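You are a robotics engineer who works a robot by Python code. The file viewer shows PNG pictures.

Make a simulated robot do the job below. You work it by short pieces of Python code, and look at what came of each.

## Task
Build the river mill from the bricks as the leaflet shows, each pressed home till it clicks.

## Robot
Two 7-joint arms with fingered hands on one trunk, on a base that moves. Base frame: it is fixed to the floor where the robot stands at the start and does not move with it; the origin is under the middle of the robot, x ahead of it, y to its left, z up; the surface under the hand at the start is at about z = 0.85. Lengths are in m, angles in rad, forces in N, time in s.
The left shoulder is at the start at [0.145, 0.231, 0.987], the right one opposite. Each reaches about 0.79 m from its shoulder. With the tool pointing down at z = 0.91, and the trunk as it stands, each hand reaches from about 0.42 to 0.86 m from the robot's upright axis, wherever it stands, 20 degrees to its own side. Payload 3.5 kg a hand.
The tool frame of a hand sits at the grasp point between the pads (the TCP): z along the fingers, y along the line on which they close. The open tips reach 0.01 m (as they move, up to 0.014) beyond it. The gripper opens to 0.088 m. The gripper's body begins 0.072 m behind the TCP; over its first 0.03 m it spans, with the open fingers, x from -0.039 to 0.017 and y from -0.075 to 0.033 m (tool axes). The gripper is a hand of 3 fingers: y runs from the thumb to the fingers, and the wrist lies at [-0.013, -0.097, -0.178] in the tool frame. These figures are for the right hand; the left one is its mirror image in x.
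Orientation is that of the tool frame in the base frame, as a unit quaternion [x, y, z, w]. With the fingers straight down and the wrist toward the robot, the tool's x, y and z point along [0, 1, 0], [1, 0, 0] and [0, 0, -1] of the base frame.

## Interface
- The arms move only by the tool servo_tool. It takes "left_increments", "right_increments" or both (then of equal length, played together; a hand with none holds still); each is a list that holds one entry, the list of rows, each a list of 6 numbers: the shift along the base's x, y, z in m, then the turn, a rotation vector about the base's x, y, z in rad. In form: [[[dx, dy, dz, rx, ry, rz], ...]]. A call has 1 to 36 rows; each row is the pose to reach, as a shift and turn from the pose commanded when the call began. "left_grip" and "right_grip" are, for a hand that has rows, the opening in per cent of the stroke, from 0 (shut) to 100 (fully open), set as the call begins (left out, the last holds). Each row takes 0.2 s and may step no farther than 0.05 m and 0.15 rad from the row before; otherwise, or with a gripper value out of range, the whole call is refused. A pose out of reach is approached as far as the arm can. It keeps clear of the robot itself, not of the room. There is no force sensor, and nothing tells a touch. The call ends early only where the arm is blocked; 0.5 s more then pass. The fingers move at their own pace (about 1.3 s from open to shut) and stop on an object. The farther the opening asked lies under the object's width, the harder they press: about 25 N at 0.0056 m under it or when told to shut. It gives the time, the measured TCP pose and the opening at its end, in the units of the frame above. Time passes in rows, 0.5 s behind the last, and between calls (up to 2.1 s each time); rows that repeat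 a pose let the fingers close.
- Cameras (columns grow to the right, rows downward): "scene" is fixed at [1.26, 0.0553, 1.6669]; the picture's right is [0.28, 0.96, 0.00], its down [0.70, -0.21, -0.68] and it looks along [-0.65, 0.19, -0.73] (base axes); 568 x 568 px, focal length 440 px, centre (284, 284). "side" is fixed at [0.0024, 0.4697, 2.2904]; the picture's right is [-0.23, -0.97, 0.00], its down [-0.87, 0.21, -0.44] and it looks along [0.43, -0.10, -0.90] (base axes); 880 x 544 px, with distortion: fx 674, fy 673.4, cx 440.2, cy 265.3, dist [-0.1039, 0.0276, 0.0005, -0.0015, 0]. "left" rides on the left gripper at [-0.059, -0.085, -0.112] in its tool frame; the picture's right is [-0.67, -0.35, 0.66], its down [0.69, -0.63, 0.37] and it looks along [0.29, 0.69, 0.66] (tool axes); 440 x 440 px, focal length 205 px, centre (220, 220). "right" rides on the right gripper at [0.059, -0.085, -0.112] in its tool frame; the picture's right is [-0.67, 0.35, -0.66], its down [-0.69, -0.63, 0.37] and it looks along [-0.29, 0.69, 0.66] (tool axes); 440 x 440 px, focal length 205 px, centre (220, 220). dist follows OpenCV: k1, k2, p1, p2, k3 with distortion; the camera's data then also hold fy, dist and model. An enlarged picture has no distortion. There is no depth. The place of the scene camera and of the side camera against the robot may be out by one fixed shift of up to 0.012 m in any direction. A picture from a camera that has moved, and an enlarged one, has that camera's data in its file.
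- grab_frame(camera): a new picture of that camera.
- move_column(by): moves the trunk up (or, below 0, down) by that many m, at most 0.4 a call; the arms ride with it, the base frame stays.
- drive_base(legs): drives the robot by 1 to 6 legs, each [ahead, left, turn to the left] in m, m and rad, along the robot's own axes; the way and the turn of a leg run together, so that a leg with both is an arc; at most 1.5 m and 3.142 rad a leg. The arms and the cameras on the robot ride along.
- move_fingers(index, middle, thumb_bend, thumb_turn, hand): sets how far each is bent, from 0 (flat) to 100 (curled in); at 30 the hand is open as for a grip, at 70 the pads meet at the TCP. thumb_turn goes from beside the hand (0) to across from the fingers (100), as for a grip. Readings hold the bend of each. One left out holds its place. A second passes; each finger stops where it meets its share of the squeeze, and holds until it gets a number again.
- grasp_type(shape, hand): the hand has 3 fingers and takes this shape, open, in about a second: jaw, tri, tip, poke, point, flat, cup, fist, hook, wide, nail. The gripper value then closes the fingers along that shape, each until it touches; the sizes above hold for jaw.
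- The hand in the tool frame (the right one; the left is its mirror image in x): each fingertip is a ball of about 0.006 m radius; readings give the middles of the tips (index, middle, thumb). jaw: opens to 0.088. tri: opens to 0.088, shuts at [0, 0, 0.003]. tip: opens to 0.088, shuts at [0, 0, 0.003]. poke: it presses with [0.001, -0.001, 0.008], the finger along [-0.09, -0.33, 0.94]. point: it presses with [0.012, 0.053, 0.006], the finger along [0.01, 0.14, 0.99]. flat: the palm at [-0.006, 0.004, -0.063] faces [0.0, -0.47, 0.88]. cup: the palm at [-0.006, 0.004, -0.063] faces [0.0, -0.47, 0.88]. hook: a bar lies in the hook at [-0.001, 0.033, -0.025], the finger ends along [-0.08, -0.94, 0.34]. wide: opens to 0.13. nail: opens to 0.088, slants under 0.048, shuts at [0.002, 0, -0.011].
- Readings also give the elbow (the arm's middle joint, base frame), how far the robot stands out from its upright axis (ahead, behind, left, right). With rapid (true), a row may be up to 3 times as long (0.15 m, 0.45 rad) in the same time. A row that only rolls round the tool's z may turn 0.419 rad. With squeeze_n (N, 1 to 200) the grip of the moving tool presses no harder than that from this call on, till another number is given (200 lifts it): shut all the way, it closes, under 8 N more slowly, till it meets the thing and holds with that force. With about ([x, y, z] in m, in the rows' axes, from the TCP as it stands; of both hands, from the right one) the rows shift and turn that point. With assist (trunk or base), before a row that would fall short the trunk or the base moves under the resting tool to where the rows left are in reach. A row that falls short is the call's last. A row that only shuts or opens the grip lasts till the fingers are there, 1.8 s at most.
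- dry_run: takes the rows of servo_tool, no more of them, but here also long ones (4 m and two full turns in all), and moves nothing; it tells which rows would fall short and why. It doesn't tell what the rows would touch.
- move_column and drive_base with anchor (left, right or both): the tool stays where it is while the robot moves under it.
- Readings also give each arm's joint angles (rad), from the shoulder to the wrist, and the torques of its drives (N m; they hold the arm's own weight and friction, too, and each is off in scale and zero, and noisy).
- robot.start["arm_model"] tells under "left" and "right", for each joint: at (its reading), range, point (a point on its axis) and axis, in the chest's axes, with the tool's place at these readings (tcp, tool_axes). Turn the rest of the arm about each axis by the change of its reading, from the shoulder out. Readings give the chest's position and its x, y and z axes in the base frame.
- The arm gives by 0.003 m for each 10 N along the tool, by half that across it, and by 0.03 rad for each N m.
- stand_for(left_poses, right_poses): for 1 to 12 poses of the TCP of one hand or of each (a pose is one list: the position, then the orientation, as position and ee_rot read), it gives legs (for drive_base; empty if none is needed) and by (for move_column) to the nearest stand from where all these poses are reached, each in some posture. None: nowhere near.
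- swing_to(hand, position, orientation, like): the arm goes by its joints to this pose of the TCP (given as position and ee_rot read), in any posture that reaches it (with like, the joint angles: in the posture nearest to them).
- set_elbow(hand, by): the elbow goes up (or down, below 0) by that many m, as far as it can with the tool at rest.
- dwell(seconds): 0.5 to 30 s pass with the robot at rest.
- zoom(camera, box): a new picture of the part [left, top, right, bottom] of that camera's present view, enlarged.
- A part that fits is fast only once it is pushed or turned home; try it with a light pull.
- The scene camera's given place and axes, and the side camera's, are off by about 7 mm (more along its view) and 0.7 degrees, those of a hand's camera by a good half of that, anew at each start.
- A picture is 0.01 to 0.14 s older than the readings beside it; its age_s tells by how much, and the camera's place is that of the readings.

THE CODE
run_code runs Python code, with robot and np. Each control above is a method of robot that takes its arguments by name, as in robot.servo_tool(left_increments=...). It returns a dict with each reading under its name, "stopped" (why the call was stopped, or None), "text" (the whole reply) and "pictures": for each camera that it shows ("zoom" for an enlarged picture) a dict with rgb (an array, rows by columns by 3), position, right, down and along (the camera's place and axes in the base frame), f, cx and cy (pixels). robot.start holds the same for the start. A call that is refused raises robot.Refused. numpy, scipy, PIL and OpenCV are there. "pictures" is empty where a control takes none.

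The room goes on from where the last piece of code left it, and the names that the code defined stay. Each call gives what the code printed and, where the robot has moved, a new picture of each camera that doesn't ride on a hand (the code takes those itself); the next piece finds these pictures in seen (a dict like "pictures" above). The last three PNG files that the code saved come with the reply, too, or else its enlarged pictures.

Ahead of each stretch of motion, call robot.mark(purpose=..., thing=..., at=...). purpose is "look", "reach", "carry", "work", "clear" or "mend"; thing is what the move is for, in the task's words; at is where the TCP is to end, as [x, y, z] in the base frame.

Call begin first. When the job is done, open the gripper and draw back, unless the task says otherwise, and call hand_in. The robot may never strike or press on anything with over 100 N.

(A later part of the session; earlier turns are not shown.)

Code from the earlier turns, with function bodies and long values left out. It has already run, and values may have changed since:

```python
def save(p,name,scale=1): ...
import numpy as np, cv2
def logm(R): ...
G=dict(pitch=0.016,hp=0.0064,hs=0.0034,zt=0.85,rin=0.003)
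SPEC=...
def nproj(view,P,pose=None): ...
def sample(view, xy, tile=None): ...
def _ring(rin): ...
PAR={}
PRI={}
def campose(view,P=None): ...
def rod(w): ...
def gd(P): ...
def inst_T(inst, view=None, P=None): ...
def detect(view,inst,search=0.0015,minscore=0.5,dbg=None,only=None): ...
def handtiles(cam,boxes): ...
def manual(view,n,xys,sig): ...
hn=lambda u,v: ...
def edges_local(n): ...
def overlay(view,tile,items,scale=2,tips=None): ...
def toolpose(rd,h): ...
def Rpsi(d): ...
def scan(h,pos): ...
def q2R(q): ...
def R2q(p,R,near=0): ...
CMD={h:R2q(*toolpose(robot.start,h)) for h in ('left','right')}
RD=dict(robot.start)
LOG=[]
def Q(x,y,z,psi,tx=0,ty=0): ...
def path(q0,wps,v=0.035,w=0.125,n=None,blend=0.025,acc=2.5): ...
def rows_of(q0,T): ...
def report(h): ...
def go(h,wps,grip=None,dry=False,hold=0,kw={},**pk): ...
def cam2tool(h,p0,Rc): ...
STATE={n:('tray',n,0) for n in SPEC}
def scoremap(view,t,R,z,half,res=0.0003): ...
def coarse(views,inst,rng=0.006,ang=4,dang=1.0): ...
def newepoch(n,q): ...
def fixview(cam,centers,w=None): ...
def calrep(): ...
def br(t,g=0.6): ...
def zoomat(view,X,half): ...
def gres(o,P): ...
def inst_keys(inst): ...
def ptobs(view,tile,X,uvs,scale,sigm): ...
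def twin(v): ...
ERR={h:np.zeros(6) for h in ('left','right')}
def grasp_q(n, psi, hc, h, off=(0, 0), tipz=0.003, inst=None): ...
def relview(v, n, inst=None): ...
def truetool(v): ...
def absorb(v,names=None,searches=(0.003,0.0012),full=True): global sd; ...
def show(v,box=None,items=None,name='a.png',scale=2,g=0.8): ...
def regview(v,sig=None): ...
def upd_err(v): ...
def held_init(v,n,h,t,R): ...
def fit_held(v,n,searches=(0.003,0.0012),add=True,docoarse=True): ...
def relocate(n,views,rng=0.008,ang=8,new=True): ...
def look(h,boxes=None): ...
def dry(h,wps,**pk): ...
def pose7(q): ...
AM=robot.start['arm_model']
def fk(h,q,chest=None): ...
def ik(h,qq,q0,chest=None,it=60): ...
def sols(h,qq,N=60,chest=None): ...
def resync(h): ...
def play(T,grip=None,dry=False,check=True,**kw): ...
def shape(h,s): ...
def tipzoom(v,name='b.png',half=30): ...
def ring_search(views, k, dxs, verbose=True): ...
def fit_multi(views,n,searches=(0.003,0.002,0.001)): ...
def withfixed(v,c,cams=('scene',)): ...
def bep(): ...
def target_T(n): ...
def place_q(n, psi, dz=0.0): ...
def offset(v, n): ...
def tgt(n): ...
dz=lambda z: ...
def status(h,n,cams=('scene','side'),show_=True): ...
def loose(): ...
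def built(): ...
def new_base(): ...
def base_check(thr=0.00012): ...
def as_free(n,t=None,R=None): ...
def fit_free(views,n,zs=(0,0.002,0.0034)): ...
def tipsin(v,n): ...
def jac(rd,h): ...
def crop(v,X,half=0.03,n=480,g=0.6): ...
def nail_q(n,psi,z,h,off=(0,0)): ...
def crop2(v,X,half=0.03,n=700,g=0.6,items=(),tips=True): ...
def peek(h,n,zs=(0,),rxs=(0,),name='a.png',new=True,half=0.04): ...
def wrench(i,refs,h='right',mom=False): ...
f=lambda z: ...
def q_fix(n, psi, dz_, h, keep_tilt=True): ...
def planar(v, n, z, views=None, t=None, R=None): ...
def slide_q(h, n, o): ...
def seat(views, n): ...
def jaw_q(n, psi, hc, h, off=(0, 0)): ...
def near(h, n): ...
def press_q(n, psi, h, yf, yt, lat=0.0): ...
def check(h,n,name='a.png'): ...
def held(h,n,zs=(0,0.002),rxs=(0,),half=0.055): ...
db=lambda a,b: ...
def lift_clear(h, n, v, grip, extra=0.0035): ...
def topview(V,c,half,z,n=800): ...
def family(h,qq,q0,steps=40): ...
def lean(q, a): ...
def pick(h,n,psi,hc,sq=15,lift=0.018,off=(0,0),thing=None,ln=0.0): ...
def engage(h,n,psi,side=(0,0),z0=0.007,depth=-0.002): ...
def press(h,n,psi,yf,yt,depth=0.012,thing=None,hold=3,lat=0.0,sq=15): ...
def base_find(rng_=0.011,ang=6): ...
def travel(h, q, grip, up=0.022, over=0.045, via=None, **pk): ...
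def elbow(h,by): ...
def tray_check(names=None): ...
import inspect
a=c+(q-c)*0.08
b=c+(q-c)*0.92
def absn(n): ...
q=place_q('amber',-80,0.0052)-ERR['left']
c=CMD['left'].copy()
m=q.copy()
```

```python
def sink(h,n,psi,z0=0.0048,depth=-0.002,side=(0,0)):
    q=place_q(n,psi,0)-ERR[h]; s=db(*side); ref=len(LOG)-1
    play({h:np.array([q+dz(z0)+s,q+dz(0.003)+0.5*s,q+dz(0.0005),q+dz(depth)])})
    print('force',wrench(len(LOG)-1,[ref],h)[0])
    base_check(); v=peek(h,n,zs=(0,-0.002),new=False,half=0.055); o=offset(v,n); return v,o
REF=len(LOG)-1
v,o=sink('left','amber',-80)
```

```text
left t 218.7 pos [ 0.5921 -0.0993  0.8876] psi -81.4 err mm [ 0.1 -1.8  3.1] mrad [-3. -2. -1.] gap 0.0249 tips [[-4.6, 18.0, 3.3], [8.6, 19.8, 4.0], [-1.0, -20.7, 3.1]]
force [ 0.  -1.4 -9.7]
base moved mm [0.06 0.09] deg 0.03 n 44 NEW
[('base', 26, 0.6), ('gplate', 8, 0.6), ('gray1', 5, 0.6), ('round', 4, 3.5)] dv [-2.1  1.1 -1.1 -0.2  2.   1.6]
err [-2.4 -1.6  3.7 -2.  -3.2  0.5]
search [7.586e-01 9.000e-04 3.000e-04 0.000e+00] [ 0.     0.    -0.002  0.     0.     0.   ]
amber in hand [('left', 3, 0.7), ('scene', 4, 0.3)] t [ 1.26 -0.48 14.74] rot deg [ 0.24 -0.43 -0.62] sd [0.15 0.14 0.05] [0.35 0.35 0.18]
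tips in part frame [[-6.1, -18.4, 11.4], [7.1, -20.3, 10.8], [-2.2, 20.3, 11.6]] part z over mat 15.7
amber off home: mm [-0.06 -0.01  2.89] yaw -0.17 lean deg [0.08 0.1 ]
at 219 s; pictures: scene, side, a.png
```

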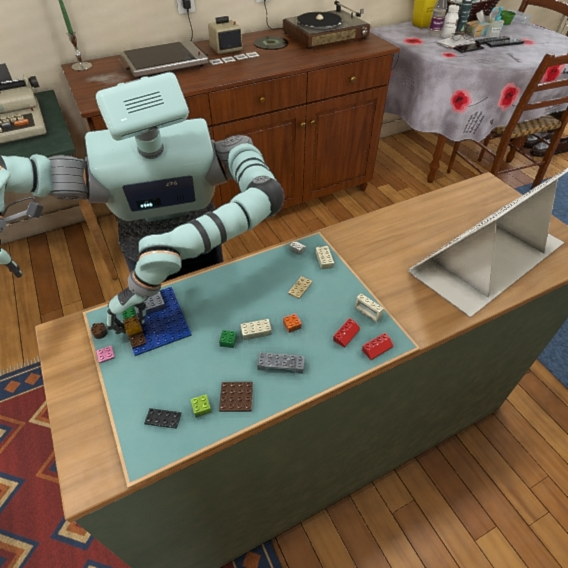

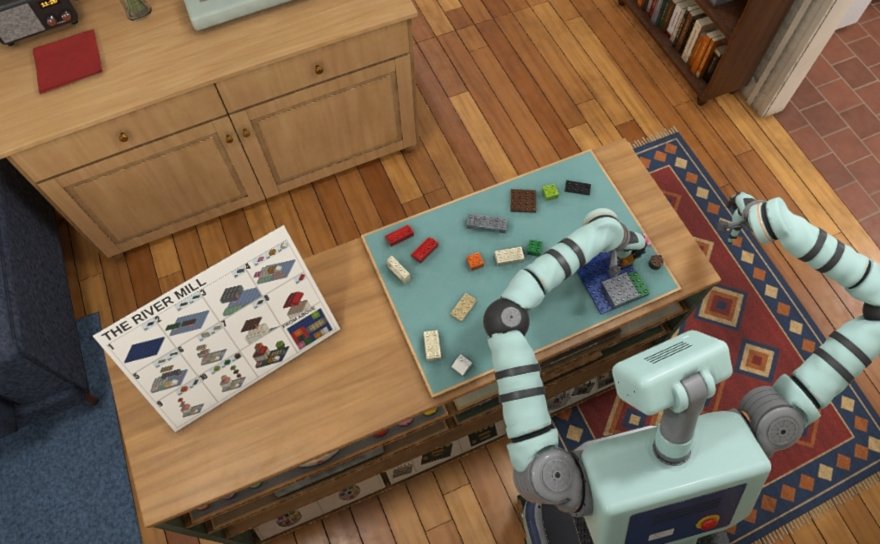

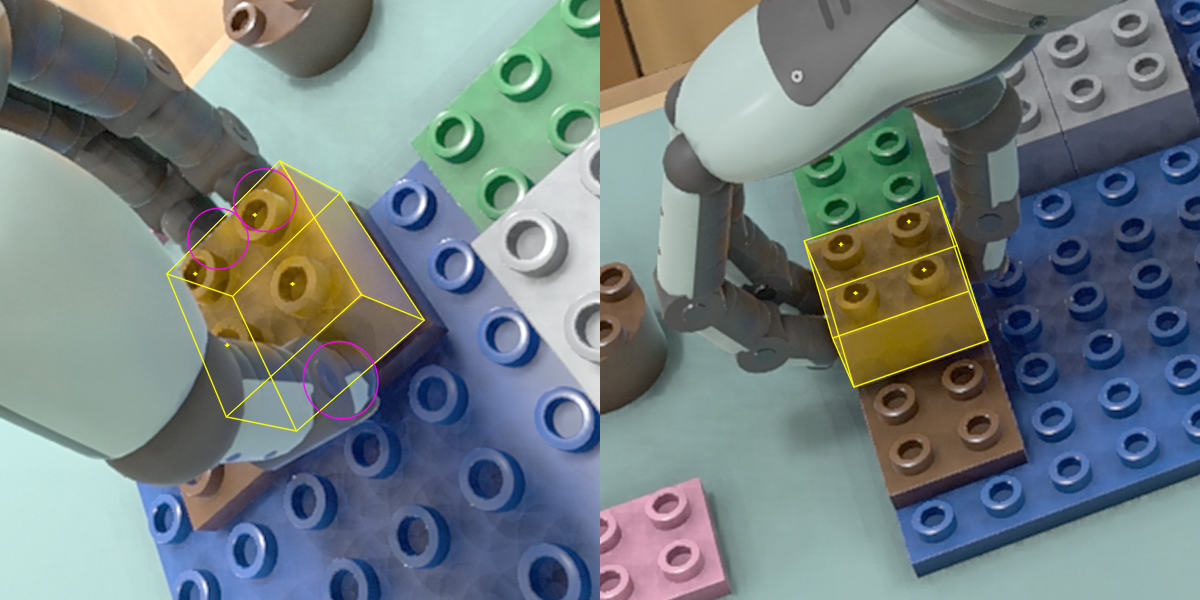

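```python
def push(h,n,d,ref,thing=None,steps=2,zs=(0,-0.002,-0.004),**kw):
    c=CMD[h].copy(); robot.mark(purpose='work',thing=thing or n,at=[float(x) for x in (c+dz(-d))[:3]])
    play({h:np.array([c+dz(-d*(i+1)/steps) for i in range(steps)])},**kw)
    print('force',wrench(len(LOG)-1,[ref],h)[0])
    base_check(); v=peek(h,n,zs=zs,new=False,half=0.055); o=offset(v,n); return v,o
v,o=push('left','amber',0.006,REF,'amber 2x2 brick')
```

```text
left t 219.4 pos [ 0.5904 -0.1004  0.8854] psi -81.4 err mm [-1.6 -2.9  6.9] mrad [-5. -2. -1.] gap 0.0253 tips [[-4.6, 18.0, 3.3], [9.0, 19.1, 3.1], [-1.0, -20.7, 3.1]]
force [ -0.5  -1.7 -16.9]
base moved mm [ 0.01 -0.  ] deg -0.00 n 44 same
[('base', 26, 0.4), ('gplate', 8, 0.6), ('gray1', 7, 0.5), ('round', 4, 4.0)] dv [-1.9  0.8 -0.8  0.1  0.6  2.4]
err [-2.3 -1.5  6.3 -3.2 -3.5  0.1]
search [ 9.987e-01  0.000e+00 -3.000e-04  0.000e+00] [0 0 0 0 0 0]
amber in hand [('left', 3, 1.1), ('scene', 4, 1.1)] t [ 1.21 -0.56 14.22] rot deg [ 0.57 -0.51 -0.73] sd [0.15 0.15 0.05] [0.36 0.36 0.18]
tips in part frame [[-6.1, -18.4, 11.0], [7.5, -19.7, 11.3], [-2.1, 20.2, 11.0]] part z over mat 12.9
amber off home: mm [0.01 0.05 0.07] yaw -0.08 lean deg [ 0.16 -0.15]
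at 219 s; pictures: scene, side, a.png
```

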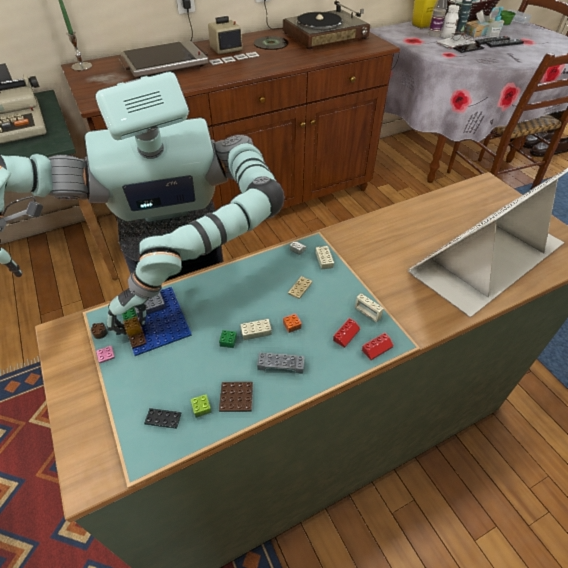

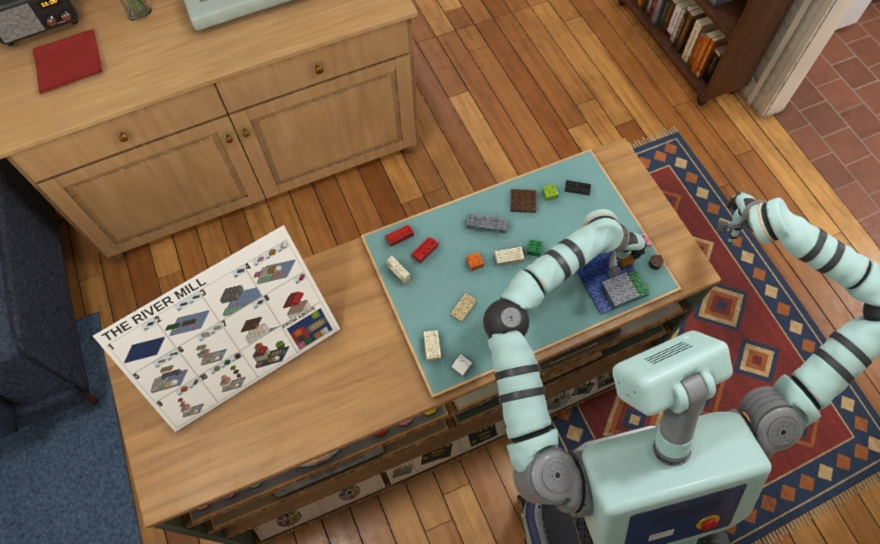

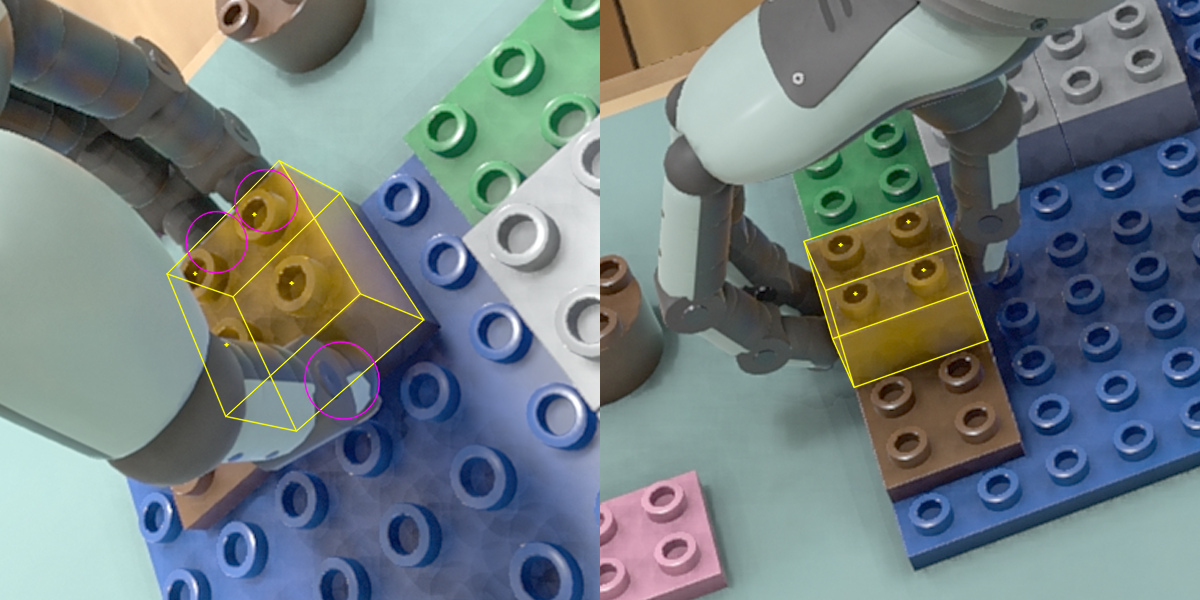

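```python
STATE['amber']=('on','amber',bep())
t,R=inst_T(STATE['white']); print(t,R.round(2)); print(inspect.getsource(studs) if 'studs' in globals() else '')
E0=np.array([0.0,-0.002,-0.0005,0,-0.002,0])
for ln in (0,0.05,0.1):
    q=lean(jaw_q('white',37,0.0095,'left',(0,0.002)),ln)-E0; c=CMD['left']
    print(ln,q.round(4),dry('left',[c+dz(0.045),q+dz(0.055),q+dz(0.02),q],n=30))
    f=family('left',q,np.array(RD['left_joint angles']),40); print([(k,e.round(2).tolist(),round(m,2)) for k,qq,e,m in f[::8]])
```

```text
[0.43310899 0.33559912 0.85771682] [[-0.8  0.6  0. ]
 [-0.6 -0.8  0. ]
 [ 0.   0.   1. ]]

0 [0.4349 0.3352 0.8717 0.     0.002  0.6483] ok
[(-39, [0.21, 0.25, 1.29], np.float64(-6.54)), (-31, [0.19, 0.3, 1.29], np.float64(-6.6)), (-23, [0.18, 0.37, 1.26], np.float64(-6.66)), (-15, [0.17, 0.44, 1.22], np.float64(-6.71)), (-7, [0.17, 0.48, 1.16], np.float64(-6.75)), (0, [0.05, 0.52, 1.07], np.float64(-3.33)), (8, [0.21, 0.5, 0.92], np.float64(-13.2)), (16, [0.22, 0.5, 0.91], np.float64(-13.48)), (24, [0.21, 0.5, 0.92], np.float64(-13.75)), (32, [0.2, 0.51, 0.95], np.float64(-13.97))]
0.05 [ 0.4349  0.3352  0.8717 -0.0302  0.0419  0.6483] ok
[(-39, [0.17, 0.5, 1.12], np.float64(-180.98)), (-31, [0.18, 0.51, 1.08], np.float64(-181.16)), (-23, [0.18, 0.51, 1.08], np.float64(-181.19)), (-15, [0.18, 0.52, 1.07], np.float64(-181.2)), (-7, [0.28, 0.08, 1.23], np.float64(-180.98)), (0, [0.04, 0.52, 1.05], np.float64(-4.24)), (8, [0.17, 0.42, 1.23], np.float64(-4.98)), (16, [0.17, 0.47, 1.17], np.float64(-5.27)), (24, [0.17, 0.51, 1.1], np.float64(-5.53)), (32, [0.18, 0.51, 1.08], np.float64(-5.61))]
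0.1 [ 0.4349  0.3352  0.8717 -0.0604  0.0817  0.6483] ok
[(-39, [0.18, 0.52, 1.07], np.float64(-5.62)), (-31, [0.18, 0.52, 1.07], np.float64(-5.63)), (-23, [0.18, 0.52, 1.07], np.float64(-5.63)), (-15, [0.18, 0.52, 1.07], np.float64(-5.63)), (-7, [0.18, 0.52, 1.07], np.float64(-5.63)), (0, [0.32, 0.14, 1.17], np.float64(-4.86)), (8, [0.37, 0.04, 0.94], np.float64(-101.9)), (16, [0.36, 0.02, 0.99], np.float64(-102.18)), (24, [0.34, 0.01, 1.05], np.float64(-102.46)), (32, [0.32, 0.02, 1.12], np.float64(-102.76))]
at 219 s; pictures: scene, side
```

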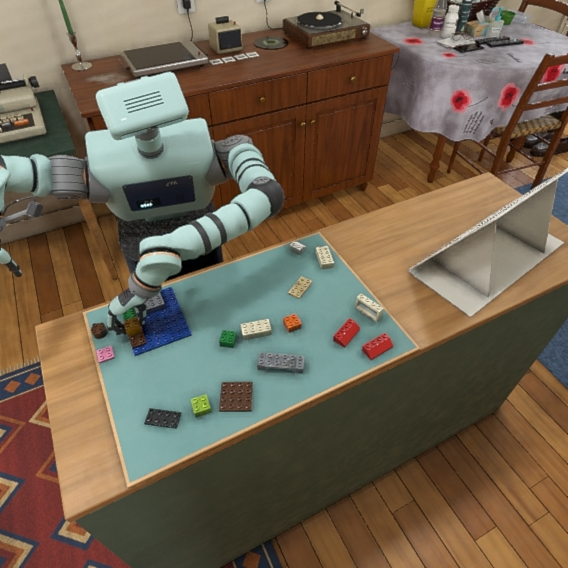

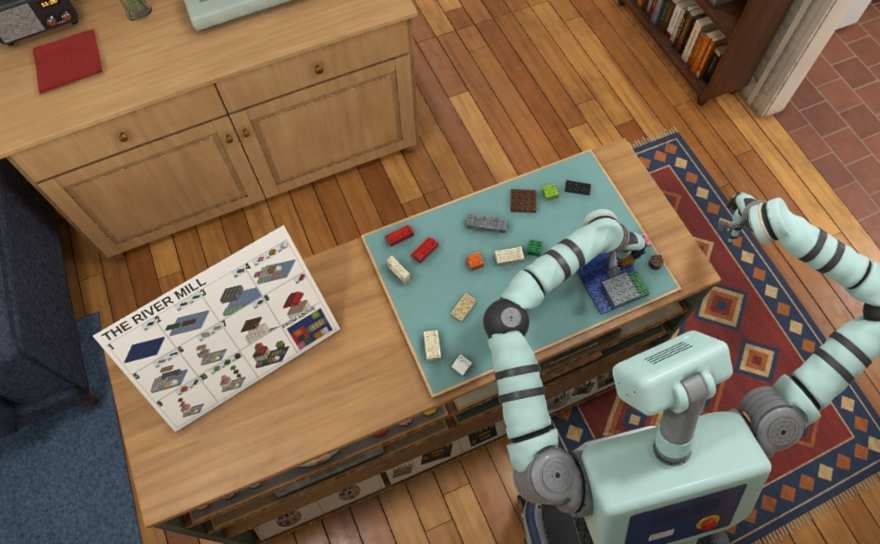

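```python
def track(h,T,q0=None):
    q=np.array(RD[h+'_joint angles']) if q0 is None else q0.copy(); lo,hi=np.array(AM[h]['range']).T; out=[]
    for qq in T:
        for it in range(4):
            p,R,pts,axs=fk(h,q); u,s,vt=np.linalg.svd(q2R(qq)@R.T); e=np.r_[qq[:3]-p,0.3*logm(u@vt)]; J=np.vstack([np.cross(axs,p-pts).T,0.3*axs.T]); q=q+np.linalg.pinv(J)@e
        m=np.minimum(q-lo,hi-q); out.append((q.copy(),pts[3].copy(),m.min(),m.argmin()+1))
    return out
c=CMD['left']
for ln in (0,0.06):
    q=lean(jaw_q('white',37,0.0095,'left',(0,0.002)),ln)-E0
    T=path(c,[c+dz(0.045),q+dz(0.055),q+dz(0.02),q],n=30); tr=track('left',T)
    print(ln,[(e.round(2).tolist(),round(float(m),2),int(j)) for _,e,m,j in tr[::4]+tr[-1:]],tr[-1][0].round(2))
r=robot.dry_run(left_increments=[rows_of(c,T)]); print(r['text']); print(AM['left']['range'])
```

```text
0 [([0.44, 0.24, 1.05], 0.53, 5), ([0.42, 0.29, 1.09], 0.6, 5), ([0.38, 0.36, 1.13], 0.6, 1), ([0.33, 0.41, 1.15], 0.39, 4), ([0.28, 0.45, 1.15], 0.2, 4), ([0.24, 0.48, 1.13], 0.09, 4), ([0.2, 0.51, 1.09], 0.04, 4), ([0.18, 0.52, 1.07], -0.03, 4), ([0.18, 0.52, 1.07], -0.04, 4)] [ 2.73  1.95 -2.19  2.55  1.81 -1.9   2.33]
0.06 [([0.44, 0.24, 1.05], 0.53, 5), ([0.42, 0.29, 1.09], 0.59, 5), ([0.38, 0.36, 1.13], 0.61, 1), ([0.33, 0.41, 1.15], 0.4, 4), ([0.28, 0.45, 1.15], 0.22, 4), ([0.24, 0.48, 1.13], 0.11, 4), ([0.2, 0.51, 1.09], 0.08, 4), ([0.18, 0.52, 1.07], 0.01, 4), ([0.18, 0.52, 1.07], 0.01, 4)] [ 2.73  1.95 -2.17  2.51  1.87 -1.88  2.28]
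every row is in reach
left fingertips at the last pose, as now bent (base frame): [[0.452, 0.341, 0.867], [0.445, 0.352, 0.867], [0.42, 0.321, 0.869]]
[[-1.15192, 2.96706], [-0.40143, 2.56563], [-2.56563, 2.56563], [0.03491, 2.51327], [-2.86234, 2.86234], [-2.86234, 2.86234], [-3.00197, 3.00197]]
at 219 s; pictures: scene, side
```

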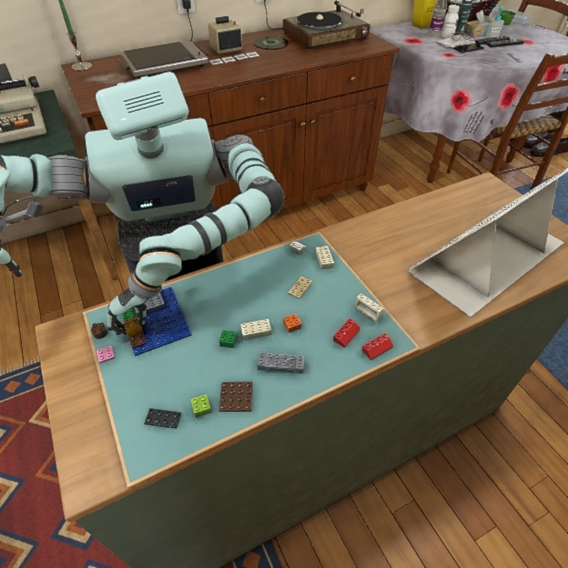

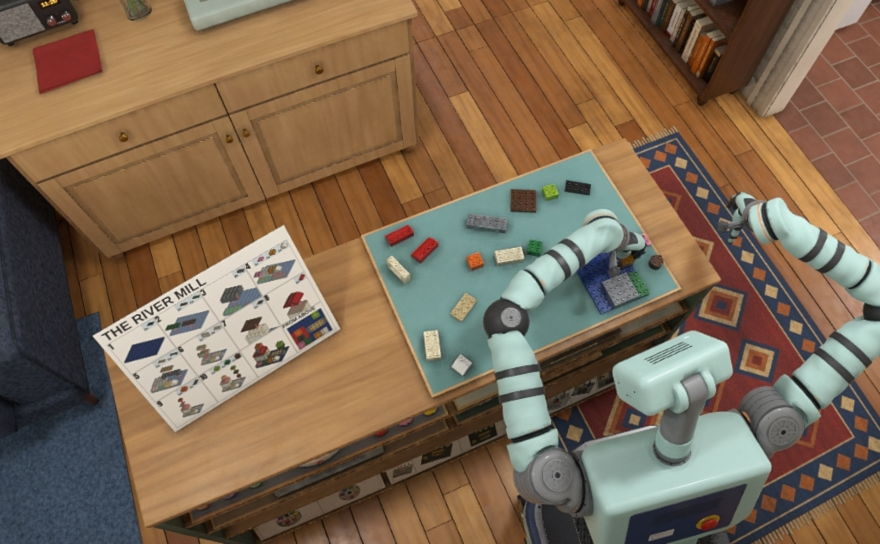

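```python
def leave(h,q,grip,thing,up=0.04,over=0.035,via=None,hov=0.02,**pk):
    # lets go, rises off the part and goes on to hover over the next one
    c=CMD[h].copy(); robot.mark(purpose='reach',thing=thing,at=[float(x) for x in q[:3]])
    w=[c+dz(up)]+(via or [])+[q+dz(hov+over),q+dz(hov)]
    T=path(c,w,blend=0.015,**pk); T=np.vstack([c+dz(0.005),T[np.argmax(T[:,2]>c[2]+0.010):]])
    tr=track(h,T); print('rows',len(T),'elbow min %.2f'%min(e[2] for _,e,m,j in tr),'margin %.2f'%min(m for _,e,m,j in tr))
    play({h:T},None if grip is None else {h:grip}); print(RD[h+'_elbow'],RD[h+'_joint angles'])
q=lean(jaw_q('white',37,0.0108,'left',(0,0.003)),0.08)-E0
leave('left',q,48,'white slope brick',up=0.045)
v=near('left','white'); base_check(); V=fixview('scene',[target_T('amber')[0]+[0,0,0.02]]); seat([V],'amber')
```

```text
rows 22 elbow min 1.05 margin 0.05
left t 224.4 pos [0.4363 0.3326 0.8933] psi 37.0 err mm [ 0.8 -1.8  0.3] mrad [ 7.  4. -3.] gap 0.0404 tips [[-5.8, 26.3, 3.1], [9.1, 26.9, 3.4], [0.3, -27.9, 2.7]]
[0.1955, 0.5121, 1.0802] [2.567, 1.899, -1.869, 2.503, 2.061, -1.993, 2.349]
[('tan', 8, 0.2), ('cream2', 2, 0.3), ('orange', 1, 0.2)] dv [ 1.2  0.4 -0.4  0.2 -0.   1.6]
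err [ 0.4 -1.9  0.1  6.7  2.9 -2.2]
white coarse [ 1.2237  0.      0.     -0.0175] [('left', 2, np.float64(0.3)), ('scene', 2, np.float64(0.6))] [ 0.4331  0.3356 -2.4932]
moved [-0.   0.   0.1]
tips in part frame [[-26.4, 10.0, 30.2], [-27.0, -4.9, 30.0], [27.6, 3.8, 35.0]] part z over mat 0.0
base moved mm [1.47 1.27] deg 0.04 n 46 NEW
amber seat: z -0.01 +- 0.23 lean [0.06 0.13] res [0.1 0.1 0.1 0. ]
at 224 s; pictures: scene, side, a.png
```

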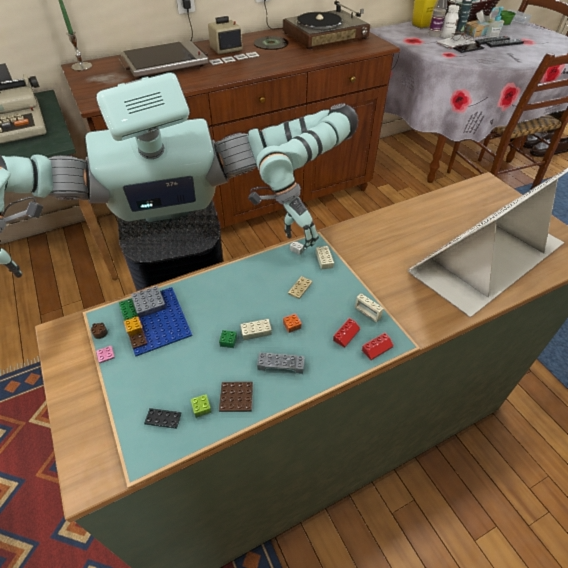

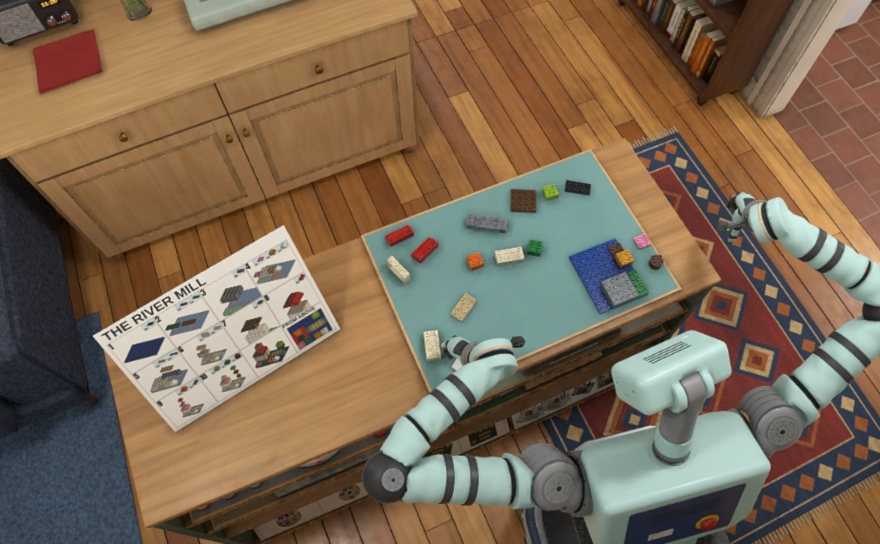

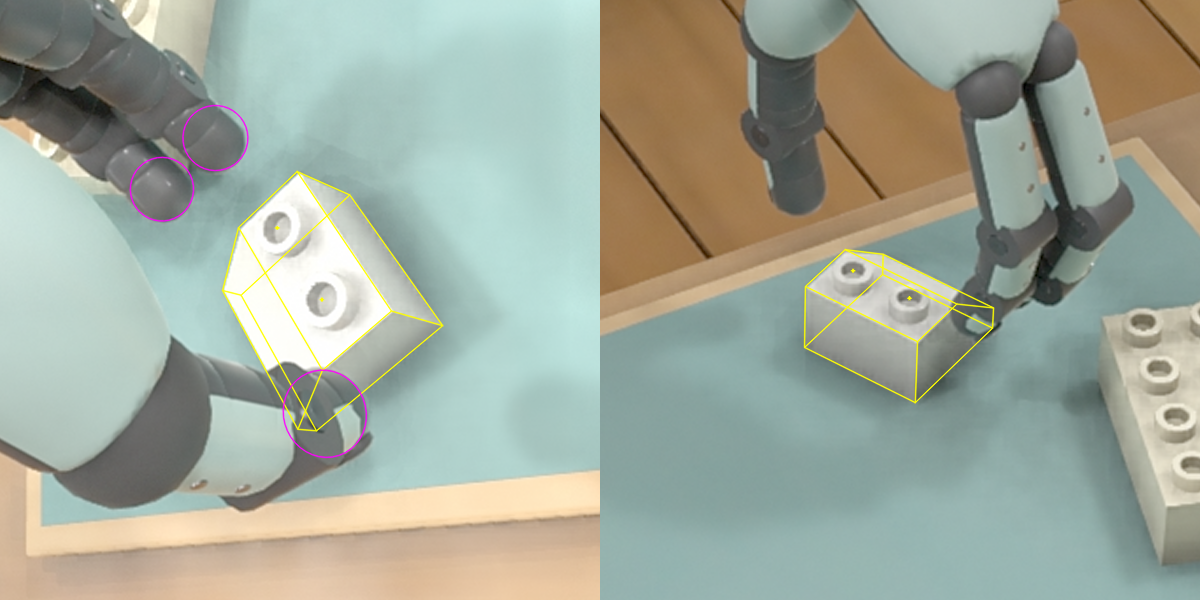

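```python
v=pick('left','white',37,0.0105,off=(0,0.003),thing='white slope brick',ln=0.08); print(RD['left_elbow'])
```

```text
left t 225.3 pos [0.435  0.3318 0.8723] psi 37.4 err mm [-0.1 -2.5  0.2] mrad [2. 3. 2.] gap 0.0404 tips [[-5.8, 26.3, 3.1], [9.1, 26.9, 3.4], [0.3, -27.9, 2.7]]
left t 226.7 pos [0.4354 0.3321 0.872 ] psi 37.4 err mm [ 0.3 -2.2 -0.1] mrad [1. 2. 2.] gap 0.0254 tips [[-6.0, 18.6, 3.1], [9.3, 19.1, 4.4], [0.7, -19.4, 2.0]]
[('tan', 8, 0.2), ('cream2', 3, 0.3)] dv [-1.1  0.  -1.2 -1.   0.8  0.5]
left t 227.6 pos [0.435  0.3328 0.8893] psi 37.4 err mm [-0.1 -1.5 -0.8] mrad [1. 2. 2.] gap 0.0251 tips [[-6.0, 18.6, 3.1], [9.3, 19.1, 4.4], [0.7, -19.4, 2.0]]
[('tan', 8, 0.2), ('cream2', 2, 0.3)] dv [-0.5  0.1 -1.5 -0.4  1.5 -0.6]
err [ 0.9 -1.7 -2.   1.3  2.5  3.4]
search [ 1.0295e+00 -1.2000e-03 -3.0000e-04  0.0000e+00] [0 0 0 0 0 0]
white in hand [('left', 2, 0.2), ('scene', 2, 0.3)] t [ 4.07  0.32 13.04] rot deg [ 1.2  -0.04 -0.48] sd [4.08 0.27 1.45] [ 0.52 10.3   0.84]
tips in part frame [[-18.8, 10.1, 8.8], [-19.3, -5.2, 7.4], [19.0, 3.3, 12.3]] part z over mat 17.3
[0.1928, 0.5134, 1.0784]
at 228 s; pictures: scene, side, a.png
```

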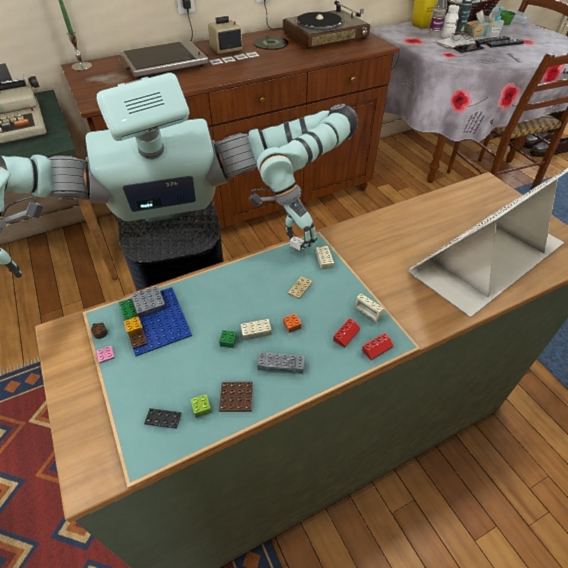

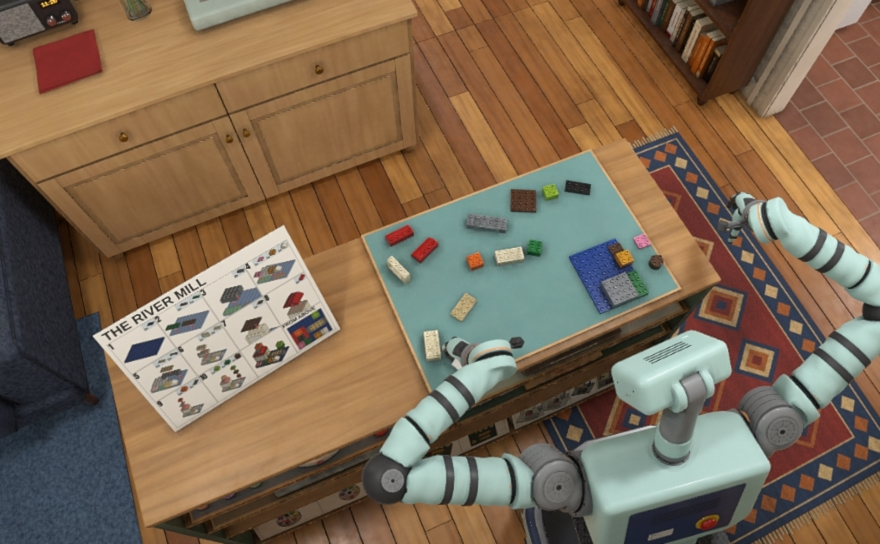

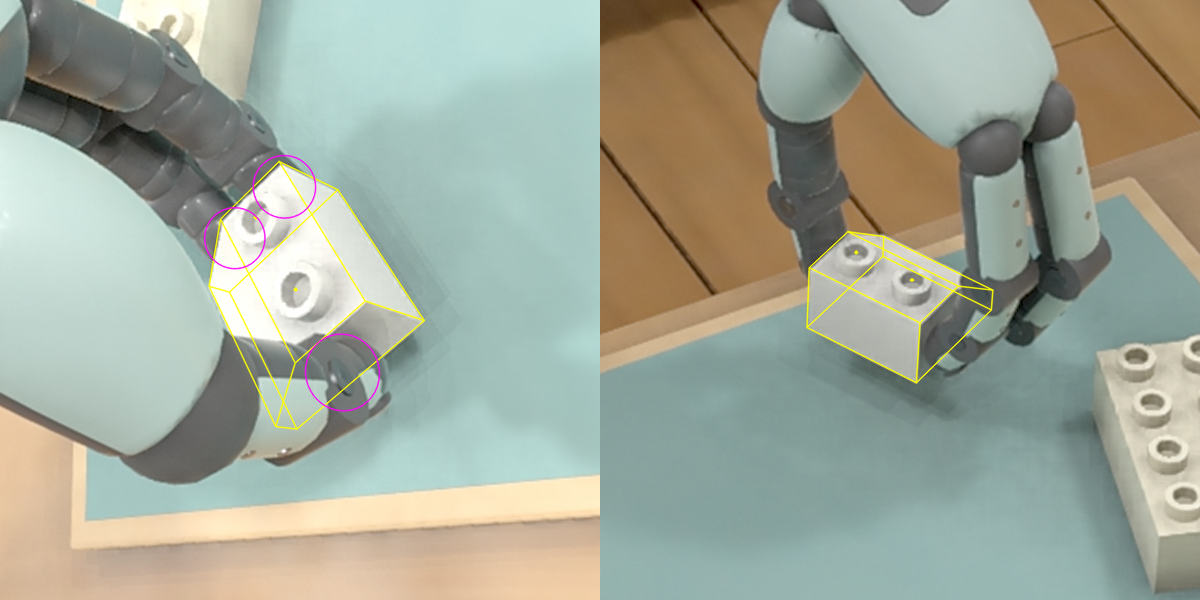

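```python
print(G)
k=STATE['white']; c=inst_T(k,v)[0]+[0,0,0.01]
save(np.hstack([crop(v,c,0.03,800,1.0),crop2(v,c,0.03,800,1.0,items=[k],tips=False)]),'a.png')
```

```text
{'pitch': np.float64(0.015980763367464356), 'hp': np.float64(0.006410274804197946), 'hs': np.float64(0.003400271681757957), 'zt': np.float64(0.857716817599671), 'rin': 0.00287}
at 228 s; pictures: a.png
```

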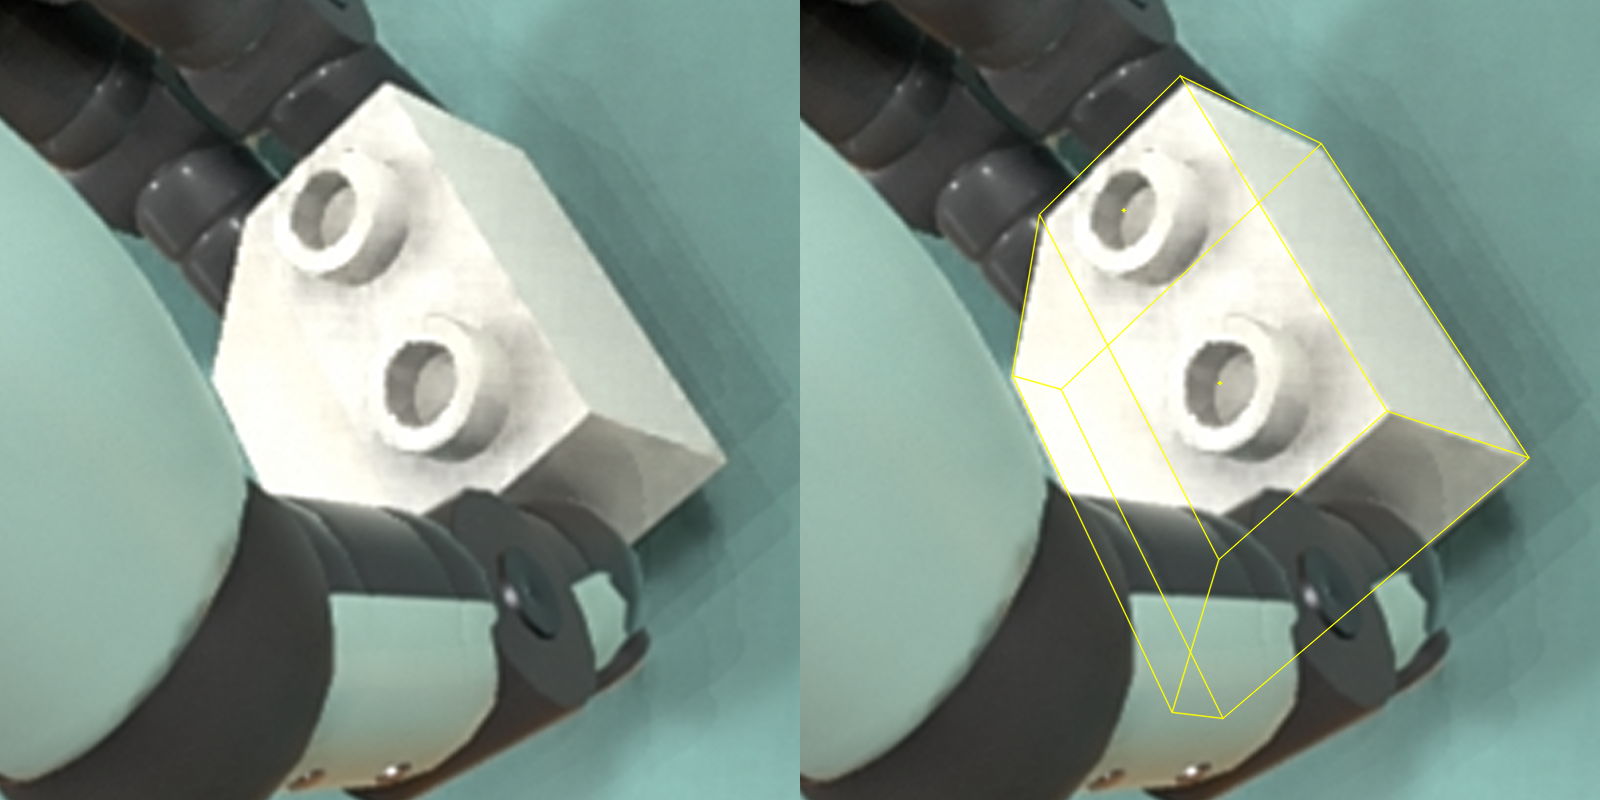

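```python
from scipy.optimize import least_squares as LSQ
from scipy.ndimage import gaussian_filter1d
def body(n,cl):
    nx,ny,h,k=SPEC[n]; a=nx*G['pitch']/2-cl; b=ny*G['pitch']/2-cl; H=h*G['hp']; E=[]
    prof=[(-b,0),(b,0),(b,H),(-b,H)] if k!='slope' else [(-b,0),(b,0),(b,H),(0,H),(-b,G['hp'])]
    pl=[(np.array([1.,0,0]),a),(np.array([-1.,0,0]),a)]
    for i,(y,z) in enumerate(prof):
        y2,z2=prof[(i+1)%len(prof)]; E+=[((-a,y,z),(a,y,z)),((-a,y,z),(-a,y2,z2)),((a,y,z),(a,y2,z2))]
        nn=np.array([0,z2-z,-(y2-y)]); nn/=np.linalg.norm(nn); pl.append((nn,nn@[0,y,z]))
    return np.array(E),pl
def edge_pts(V,k,rng=0.001,cl=0.0002,thr=6):
    n=k[1]; t,R=inst_T(k,V); pose=campose(V); E,pl=body(n,cl); cam=R.T@(pose[0]-t); out=[]
    for ie,(A,B) in enumerate(E):
        if SPEC[n][3]=='slope' and (abs(A[2]-G['hp'])<1e-6 or abs(B[2]-G['hp'])<1e-6): continue
        M=(A+B)/2; d=cam-M; dist=np.linalg.norm(d); p=M+d/dist*0.001
        if max(nn@p-o for nn,o in pl)<0.00012: continue
        L=np.linalg.norm(B-A); m=max(1,int(L/0.0025)); a2,b2=nproj(V,t+np.array([A,B])@R.T,pose); u=(b2-a2)/np.linalg.norm(b2-a2); w=np.array([-u[1],u[0]]); zz=(t+R@M-pose[0])@pose[1][:,2]
        for s in (np.arange(m)+0.5)/m:
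            if min(s,1-s)*L<0.0015: continue
            c=nproj(V,t+R@(A+s*(B-A)),pose); ss=np.linspace(-rng-0.0005,rng+0.0005,61); tt=np.linspace(-0.0007,0.0007,7)
            P=sample(V,c+(ss[:,None,None]*w+tt[None,:,None]*u)/zz)
            if P is None: continue
            pr=P.mean(1); st=ss[1]-ss[0]; g=np.linalg.norm(gaussian_filter1d(pr,0.00012/st,axis=0,order=1),axis=1)/st*0.0005; g[np.abs(ss)>rng]=0
            i=g.argmax()
            if g[i]<thr or g[i-1]==0 or g[i+1]==0: continue
            e=ss[i]+st*0.5*(g[i-1]-g[i+1])/(g[i-1]-2*g[i]+g[i+1]); out.append((ie,s,c+w*e/zz,w,zz,e))
    return out
def fit_edges(views,n,rngs=(0.001,0.0006),show=None,fixcl=None):
    k=STATE[n]; x0=PAR[k].copy(); cl=0.0002 if fixcl is None else fixcl
    for rng in rngs:
        ob=[o for V in views for o in [detect(V,k,0.001)] if o]; EPs=[(V,edge_pts(V,k,rng*(1 if V['cam'] in('left','right') else 1.3),cl)) for V in views]
        def res(x):
            PAR[k][:]=x0+x[:-1]*1e-3; E,_=body(n,0.0002+x[-1]*1e-3); r=[gres(o,PAR) for o in ob]
            for V,ep in EPs:
                if not ep: continue
                t,R=inst_T(k,V); X=np.array([E[ie,0]+s*(E[ie,1]-E[ie,0]) for ie,s,*_ in ep]); xy=nproj(V,t+X@R.T)
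                r.append(((xy-np.array([e[2] for e in ep]))*np.array([e[3] for e in ep])).sum(1)*np.array([e[4] for e in ep])/(0.00016 if V['cam'] in('left','right') else 0.0003))
            return np.concatenate(r+[x[:-1]*1e-3/np.minimum(PRI[k][1],0.1),[x[-1]/0.1 if fixcl is None else (0.2+x[-1]-fixcl*1e3)/0.005]])
        s_=LSQ(res,np.r_[(PAR[k]-x0)*1e3,cl*1e3-0.2],loss='cauchy',f_scale=1.2,diff_step=None); r=res(s_.x); cl=0.0002+s_.x[-1]*1e-3
    C=np.sqrt(np.diag(np.linalg.pinv(s_.jac.T@s_.jac)))
    print(n,'edges',[len(e) for _,e in EPs],'inl %d/%d'%((np.abs(r)<1.5).sum(),len(r)),'shift',s_.x[:-1].round(2),'sd',C[:-1].round(2),'cl %.2f'%(cl*1e3))
    if show:
        ims=[]
        for V,ep in EPs:
            c=inst_T(k,V)[0]+[0,0,SPEC[n][2]*G['hp']/2]; half=0.012+max(SPEC[n][:2])*0.009; im=crop2(V,c,half,700,0.8,items=[k],tips=False); pose=campose(V); cc=nproj(V,c,pose); d=(c-pose[0])@pose[1][:,2]
            for e in ep: cv2.circle(im,tuple(int(x) for x in (((e[2]-cc)/(half/d)+1)/2*699*16).round()),32,(255,0,0),-1,cv2.LINE_AA,4)
            ims.append(im)
        save(np.hstack(ims),show)
vv=withfixed(v,truetool(v)[0]); fit_edges(vv,'white',show='a.png'); print(PAR[STATE['white']]); tipsin(v,'white'); print(inst_T(STATE['white'],v)[1].round(3))
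```

```text
white edges [52, 52] inl 108/119 shift [ 0.32 -0.1   0.44  7.46 18.66 -2.33] sd [0.07 0.1  0.08 4.49 3.49 2.9 ] cl 0.23
[ 0.00439234  0.00021654  0.01348013  0.02848418  0.01788654 -0.01074245]
tips in part frame [[-18.9, 10.2, 9.6], [-19.4, -5.0, 7.9], [19.0, 3.4, 12.6]] part z over mat 16.9
[[-0.791  0.611  0.034]
 [-0.611 -0.792  0.003]
 [ 0.029 -0.018  0.999]]
at 228 s; pictures: a.png
```

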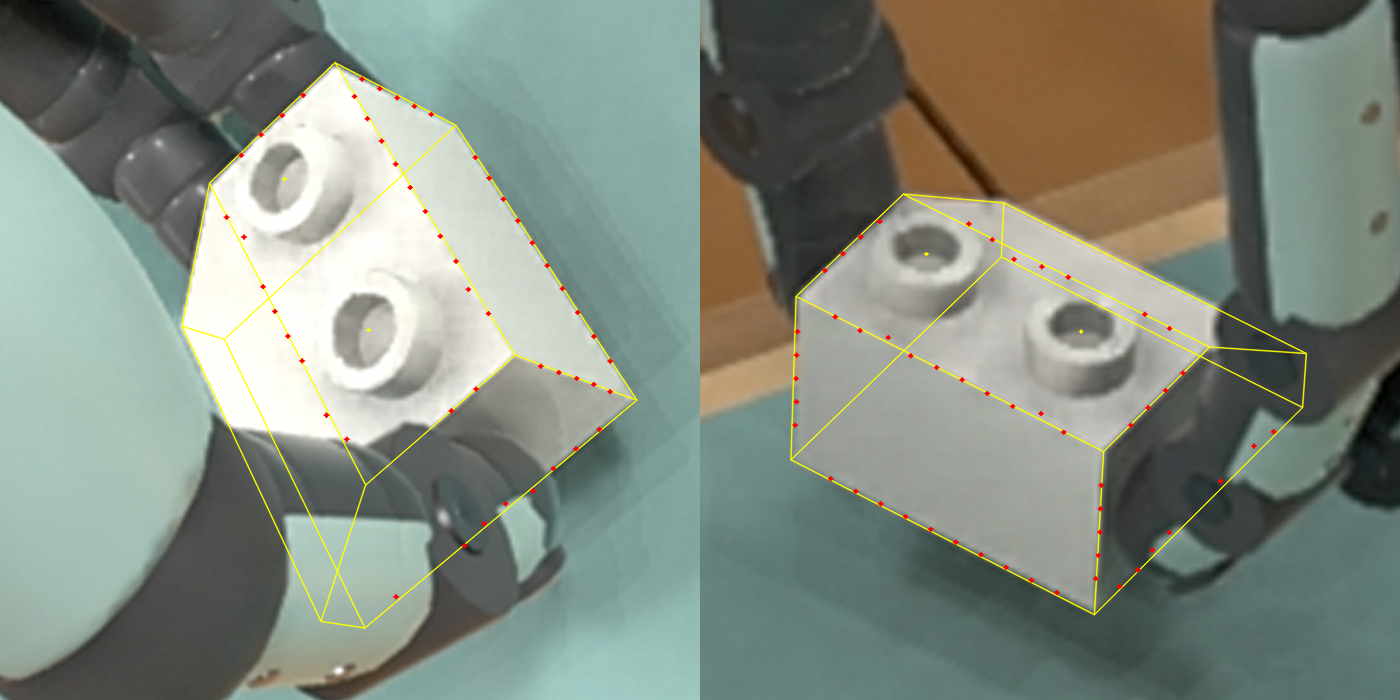

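```python
def peek(h,n,zs=(0,),rxs=(0,),name='a.png',new=True,half=0.04,search=True):
    v=look(h); absorb(v,[m for m in absn(n) if m!='round' or STATE[m][0]=='on'],full=False); print('err',((R2q(*truetool(v),near=CMD[h][5])-CMD[h])*1e3).round(1))
    if new or STATE[n][0]!='hand':
        t,R=relview(v,n); k=held_init(v,n,h,t,R)
    k=STATE[n]; vv=withfixed(v,truetool(v)[0]); v['vv']=vv
    if search: ring_search(vv,k,[np.array([0,0,z,rx,0,0]) for z in zs for rx in rxs])
    fit_multi(vv,n)
    if SPEC[n][3]!='round': fit_edges(vv,n,fixcl=0.0002); PRI[k]=(PAR[k].copy(),PRI[k][1])
    tipsin(v,n); c=inst_T(k,v)[0]+[0,0,0.006]
    save(np.hstack([crop2(v,c,half,600,items=[k]),crop2(vv[1],c,half*1.3,600,items=[k])]),name); return v
k=STATE['white']; PRI[k]=(PAR[k].copy(),PRI[k][1])
EB={'left':np.array([-0.0026,-0.0014,-0.0002,0,-0.002,0.003])}
def carry(h,n,psi,hov=0.011,side=(0,0),zc=0.92,f0=0.08,f1=0.92,**pk):
    q=place_q(n,psi,hov)-EB[h]+db(*side); c=CMD[h].copy()
    a=c+(q-c)*f0; a[2]=zc; b=c+(q-c)*f1; b[2]=max(zc,q[2]+0.012)
    T=path(c,[a,b,q],blend=0.025,**pk); tr=track(h,T); print('rows',len(T),'elbow min %.2f'%min(e[2] for _,e,m,j in tr),'margin %.2f'%min(m for _,e,m,j in tr))
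    play({h:T}); print(RD[h+'_elbow']); base_check(); return held(h,n)
q=place_q('white',-80,0.012)-EB['left']+db(0.004,0); c=CMD['left'].copy(); print(q)
a=c+(q-c)*0.08; a[2]=0.925; b=q+db(0.006,0.02)+dz(0.032)
T=path(c,[a,b,q+db(0.003,0)+dz(0.012),q],blend=0.015); tr=track('left',T); print(len(T),[(e.round(2).tolist(),round(float(m),2),int(j)) for _,e,m,j in tr[::4]+tr[-1:]])
play({'left':T}); print(RD['left_elbow']); base_check(); v,o=held('left','white')
```

```text
[ 0.62661435 -0.09105626  0.89630304  0.05019918  0.03245607 -1.4143047 ]
21 [([0.19, 0.52, 1.07], 0.03, 4), ([0.24, 0.49, 1.11], 0.14, 4), ([0.31, 0.45, 1.13], 0.33, 4), ([0.37, 0.38, 1.11], 0.66, 4), ([0.43, 0.28, 1.08], 0.52, 5), ([0.44, 0.21, 1.04], 0.44, 5), ([0.44, 0.21, 1.04], 0.44, 5)]
left t 232.7 pos [ 0.6271 -0.092   0.8967] psi -80.9 err mm [ 0.5 -0.9  0.4] mrad [-4. -5.  2.] gap 0.0251 tips [[-6.0, 18.6, 3.1], [9.3, 19.1, 4.4], [0.7, -19.4, 2.0]]
[0.4397, 0.2039, 1.0464]
base moved mm [-0.02  0.  ] deg -0.00 n 39 same
[('base', 19, 0.8), ('gplate', 8, 0.6), ('gray1', 6, 0.4), ('pink', 2, 2.7), ('amber', 4, 1.5)] dv [-1.5  0.   0.3 -0.9  0.8 -1.3]
err [-0.6  0.1 -0.4 -4.7 -4.2  0.5]
search [ 9.849e-01 -6.000e-04 -3.000e-04  0.000e+00] [0 0 0 0 0 0]
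white in hand [('left', 2, 0.7), ('scene', 2, 0.4)] t [ 4.55  0.07 12.78] rot deg [ 2.47  0.81 -0.63] sd [4.05 0.2  1.51] [ 0.44 10.31  0.71]
white edges [53, 38] inl 92/106 shift [-0.07  0.01  0.63  5.11 -1.75  3.07] sd [0.07 0.12 0.07 5.11 4.07 3.63] cl 0.20
tips in part frame [[-18.9, 10.3, 9.8], [-19.3, -4.9, 8.3], [19.1, 3.6, 12.1]] part z over mat 24.7
white off home: mm [ 6.29  1.2  11.9 ] yaw -0.30 lean deg [ 0.25 -0.84]
at 233 s; pictures: scene, side, a.png
```

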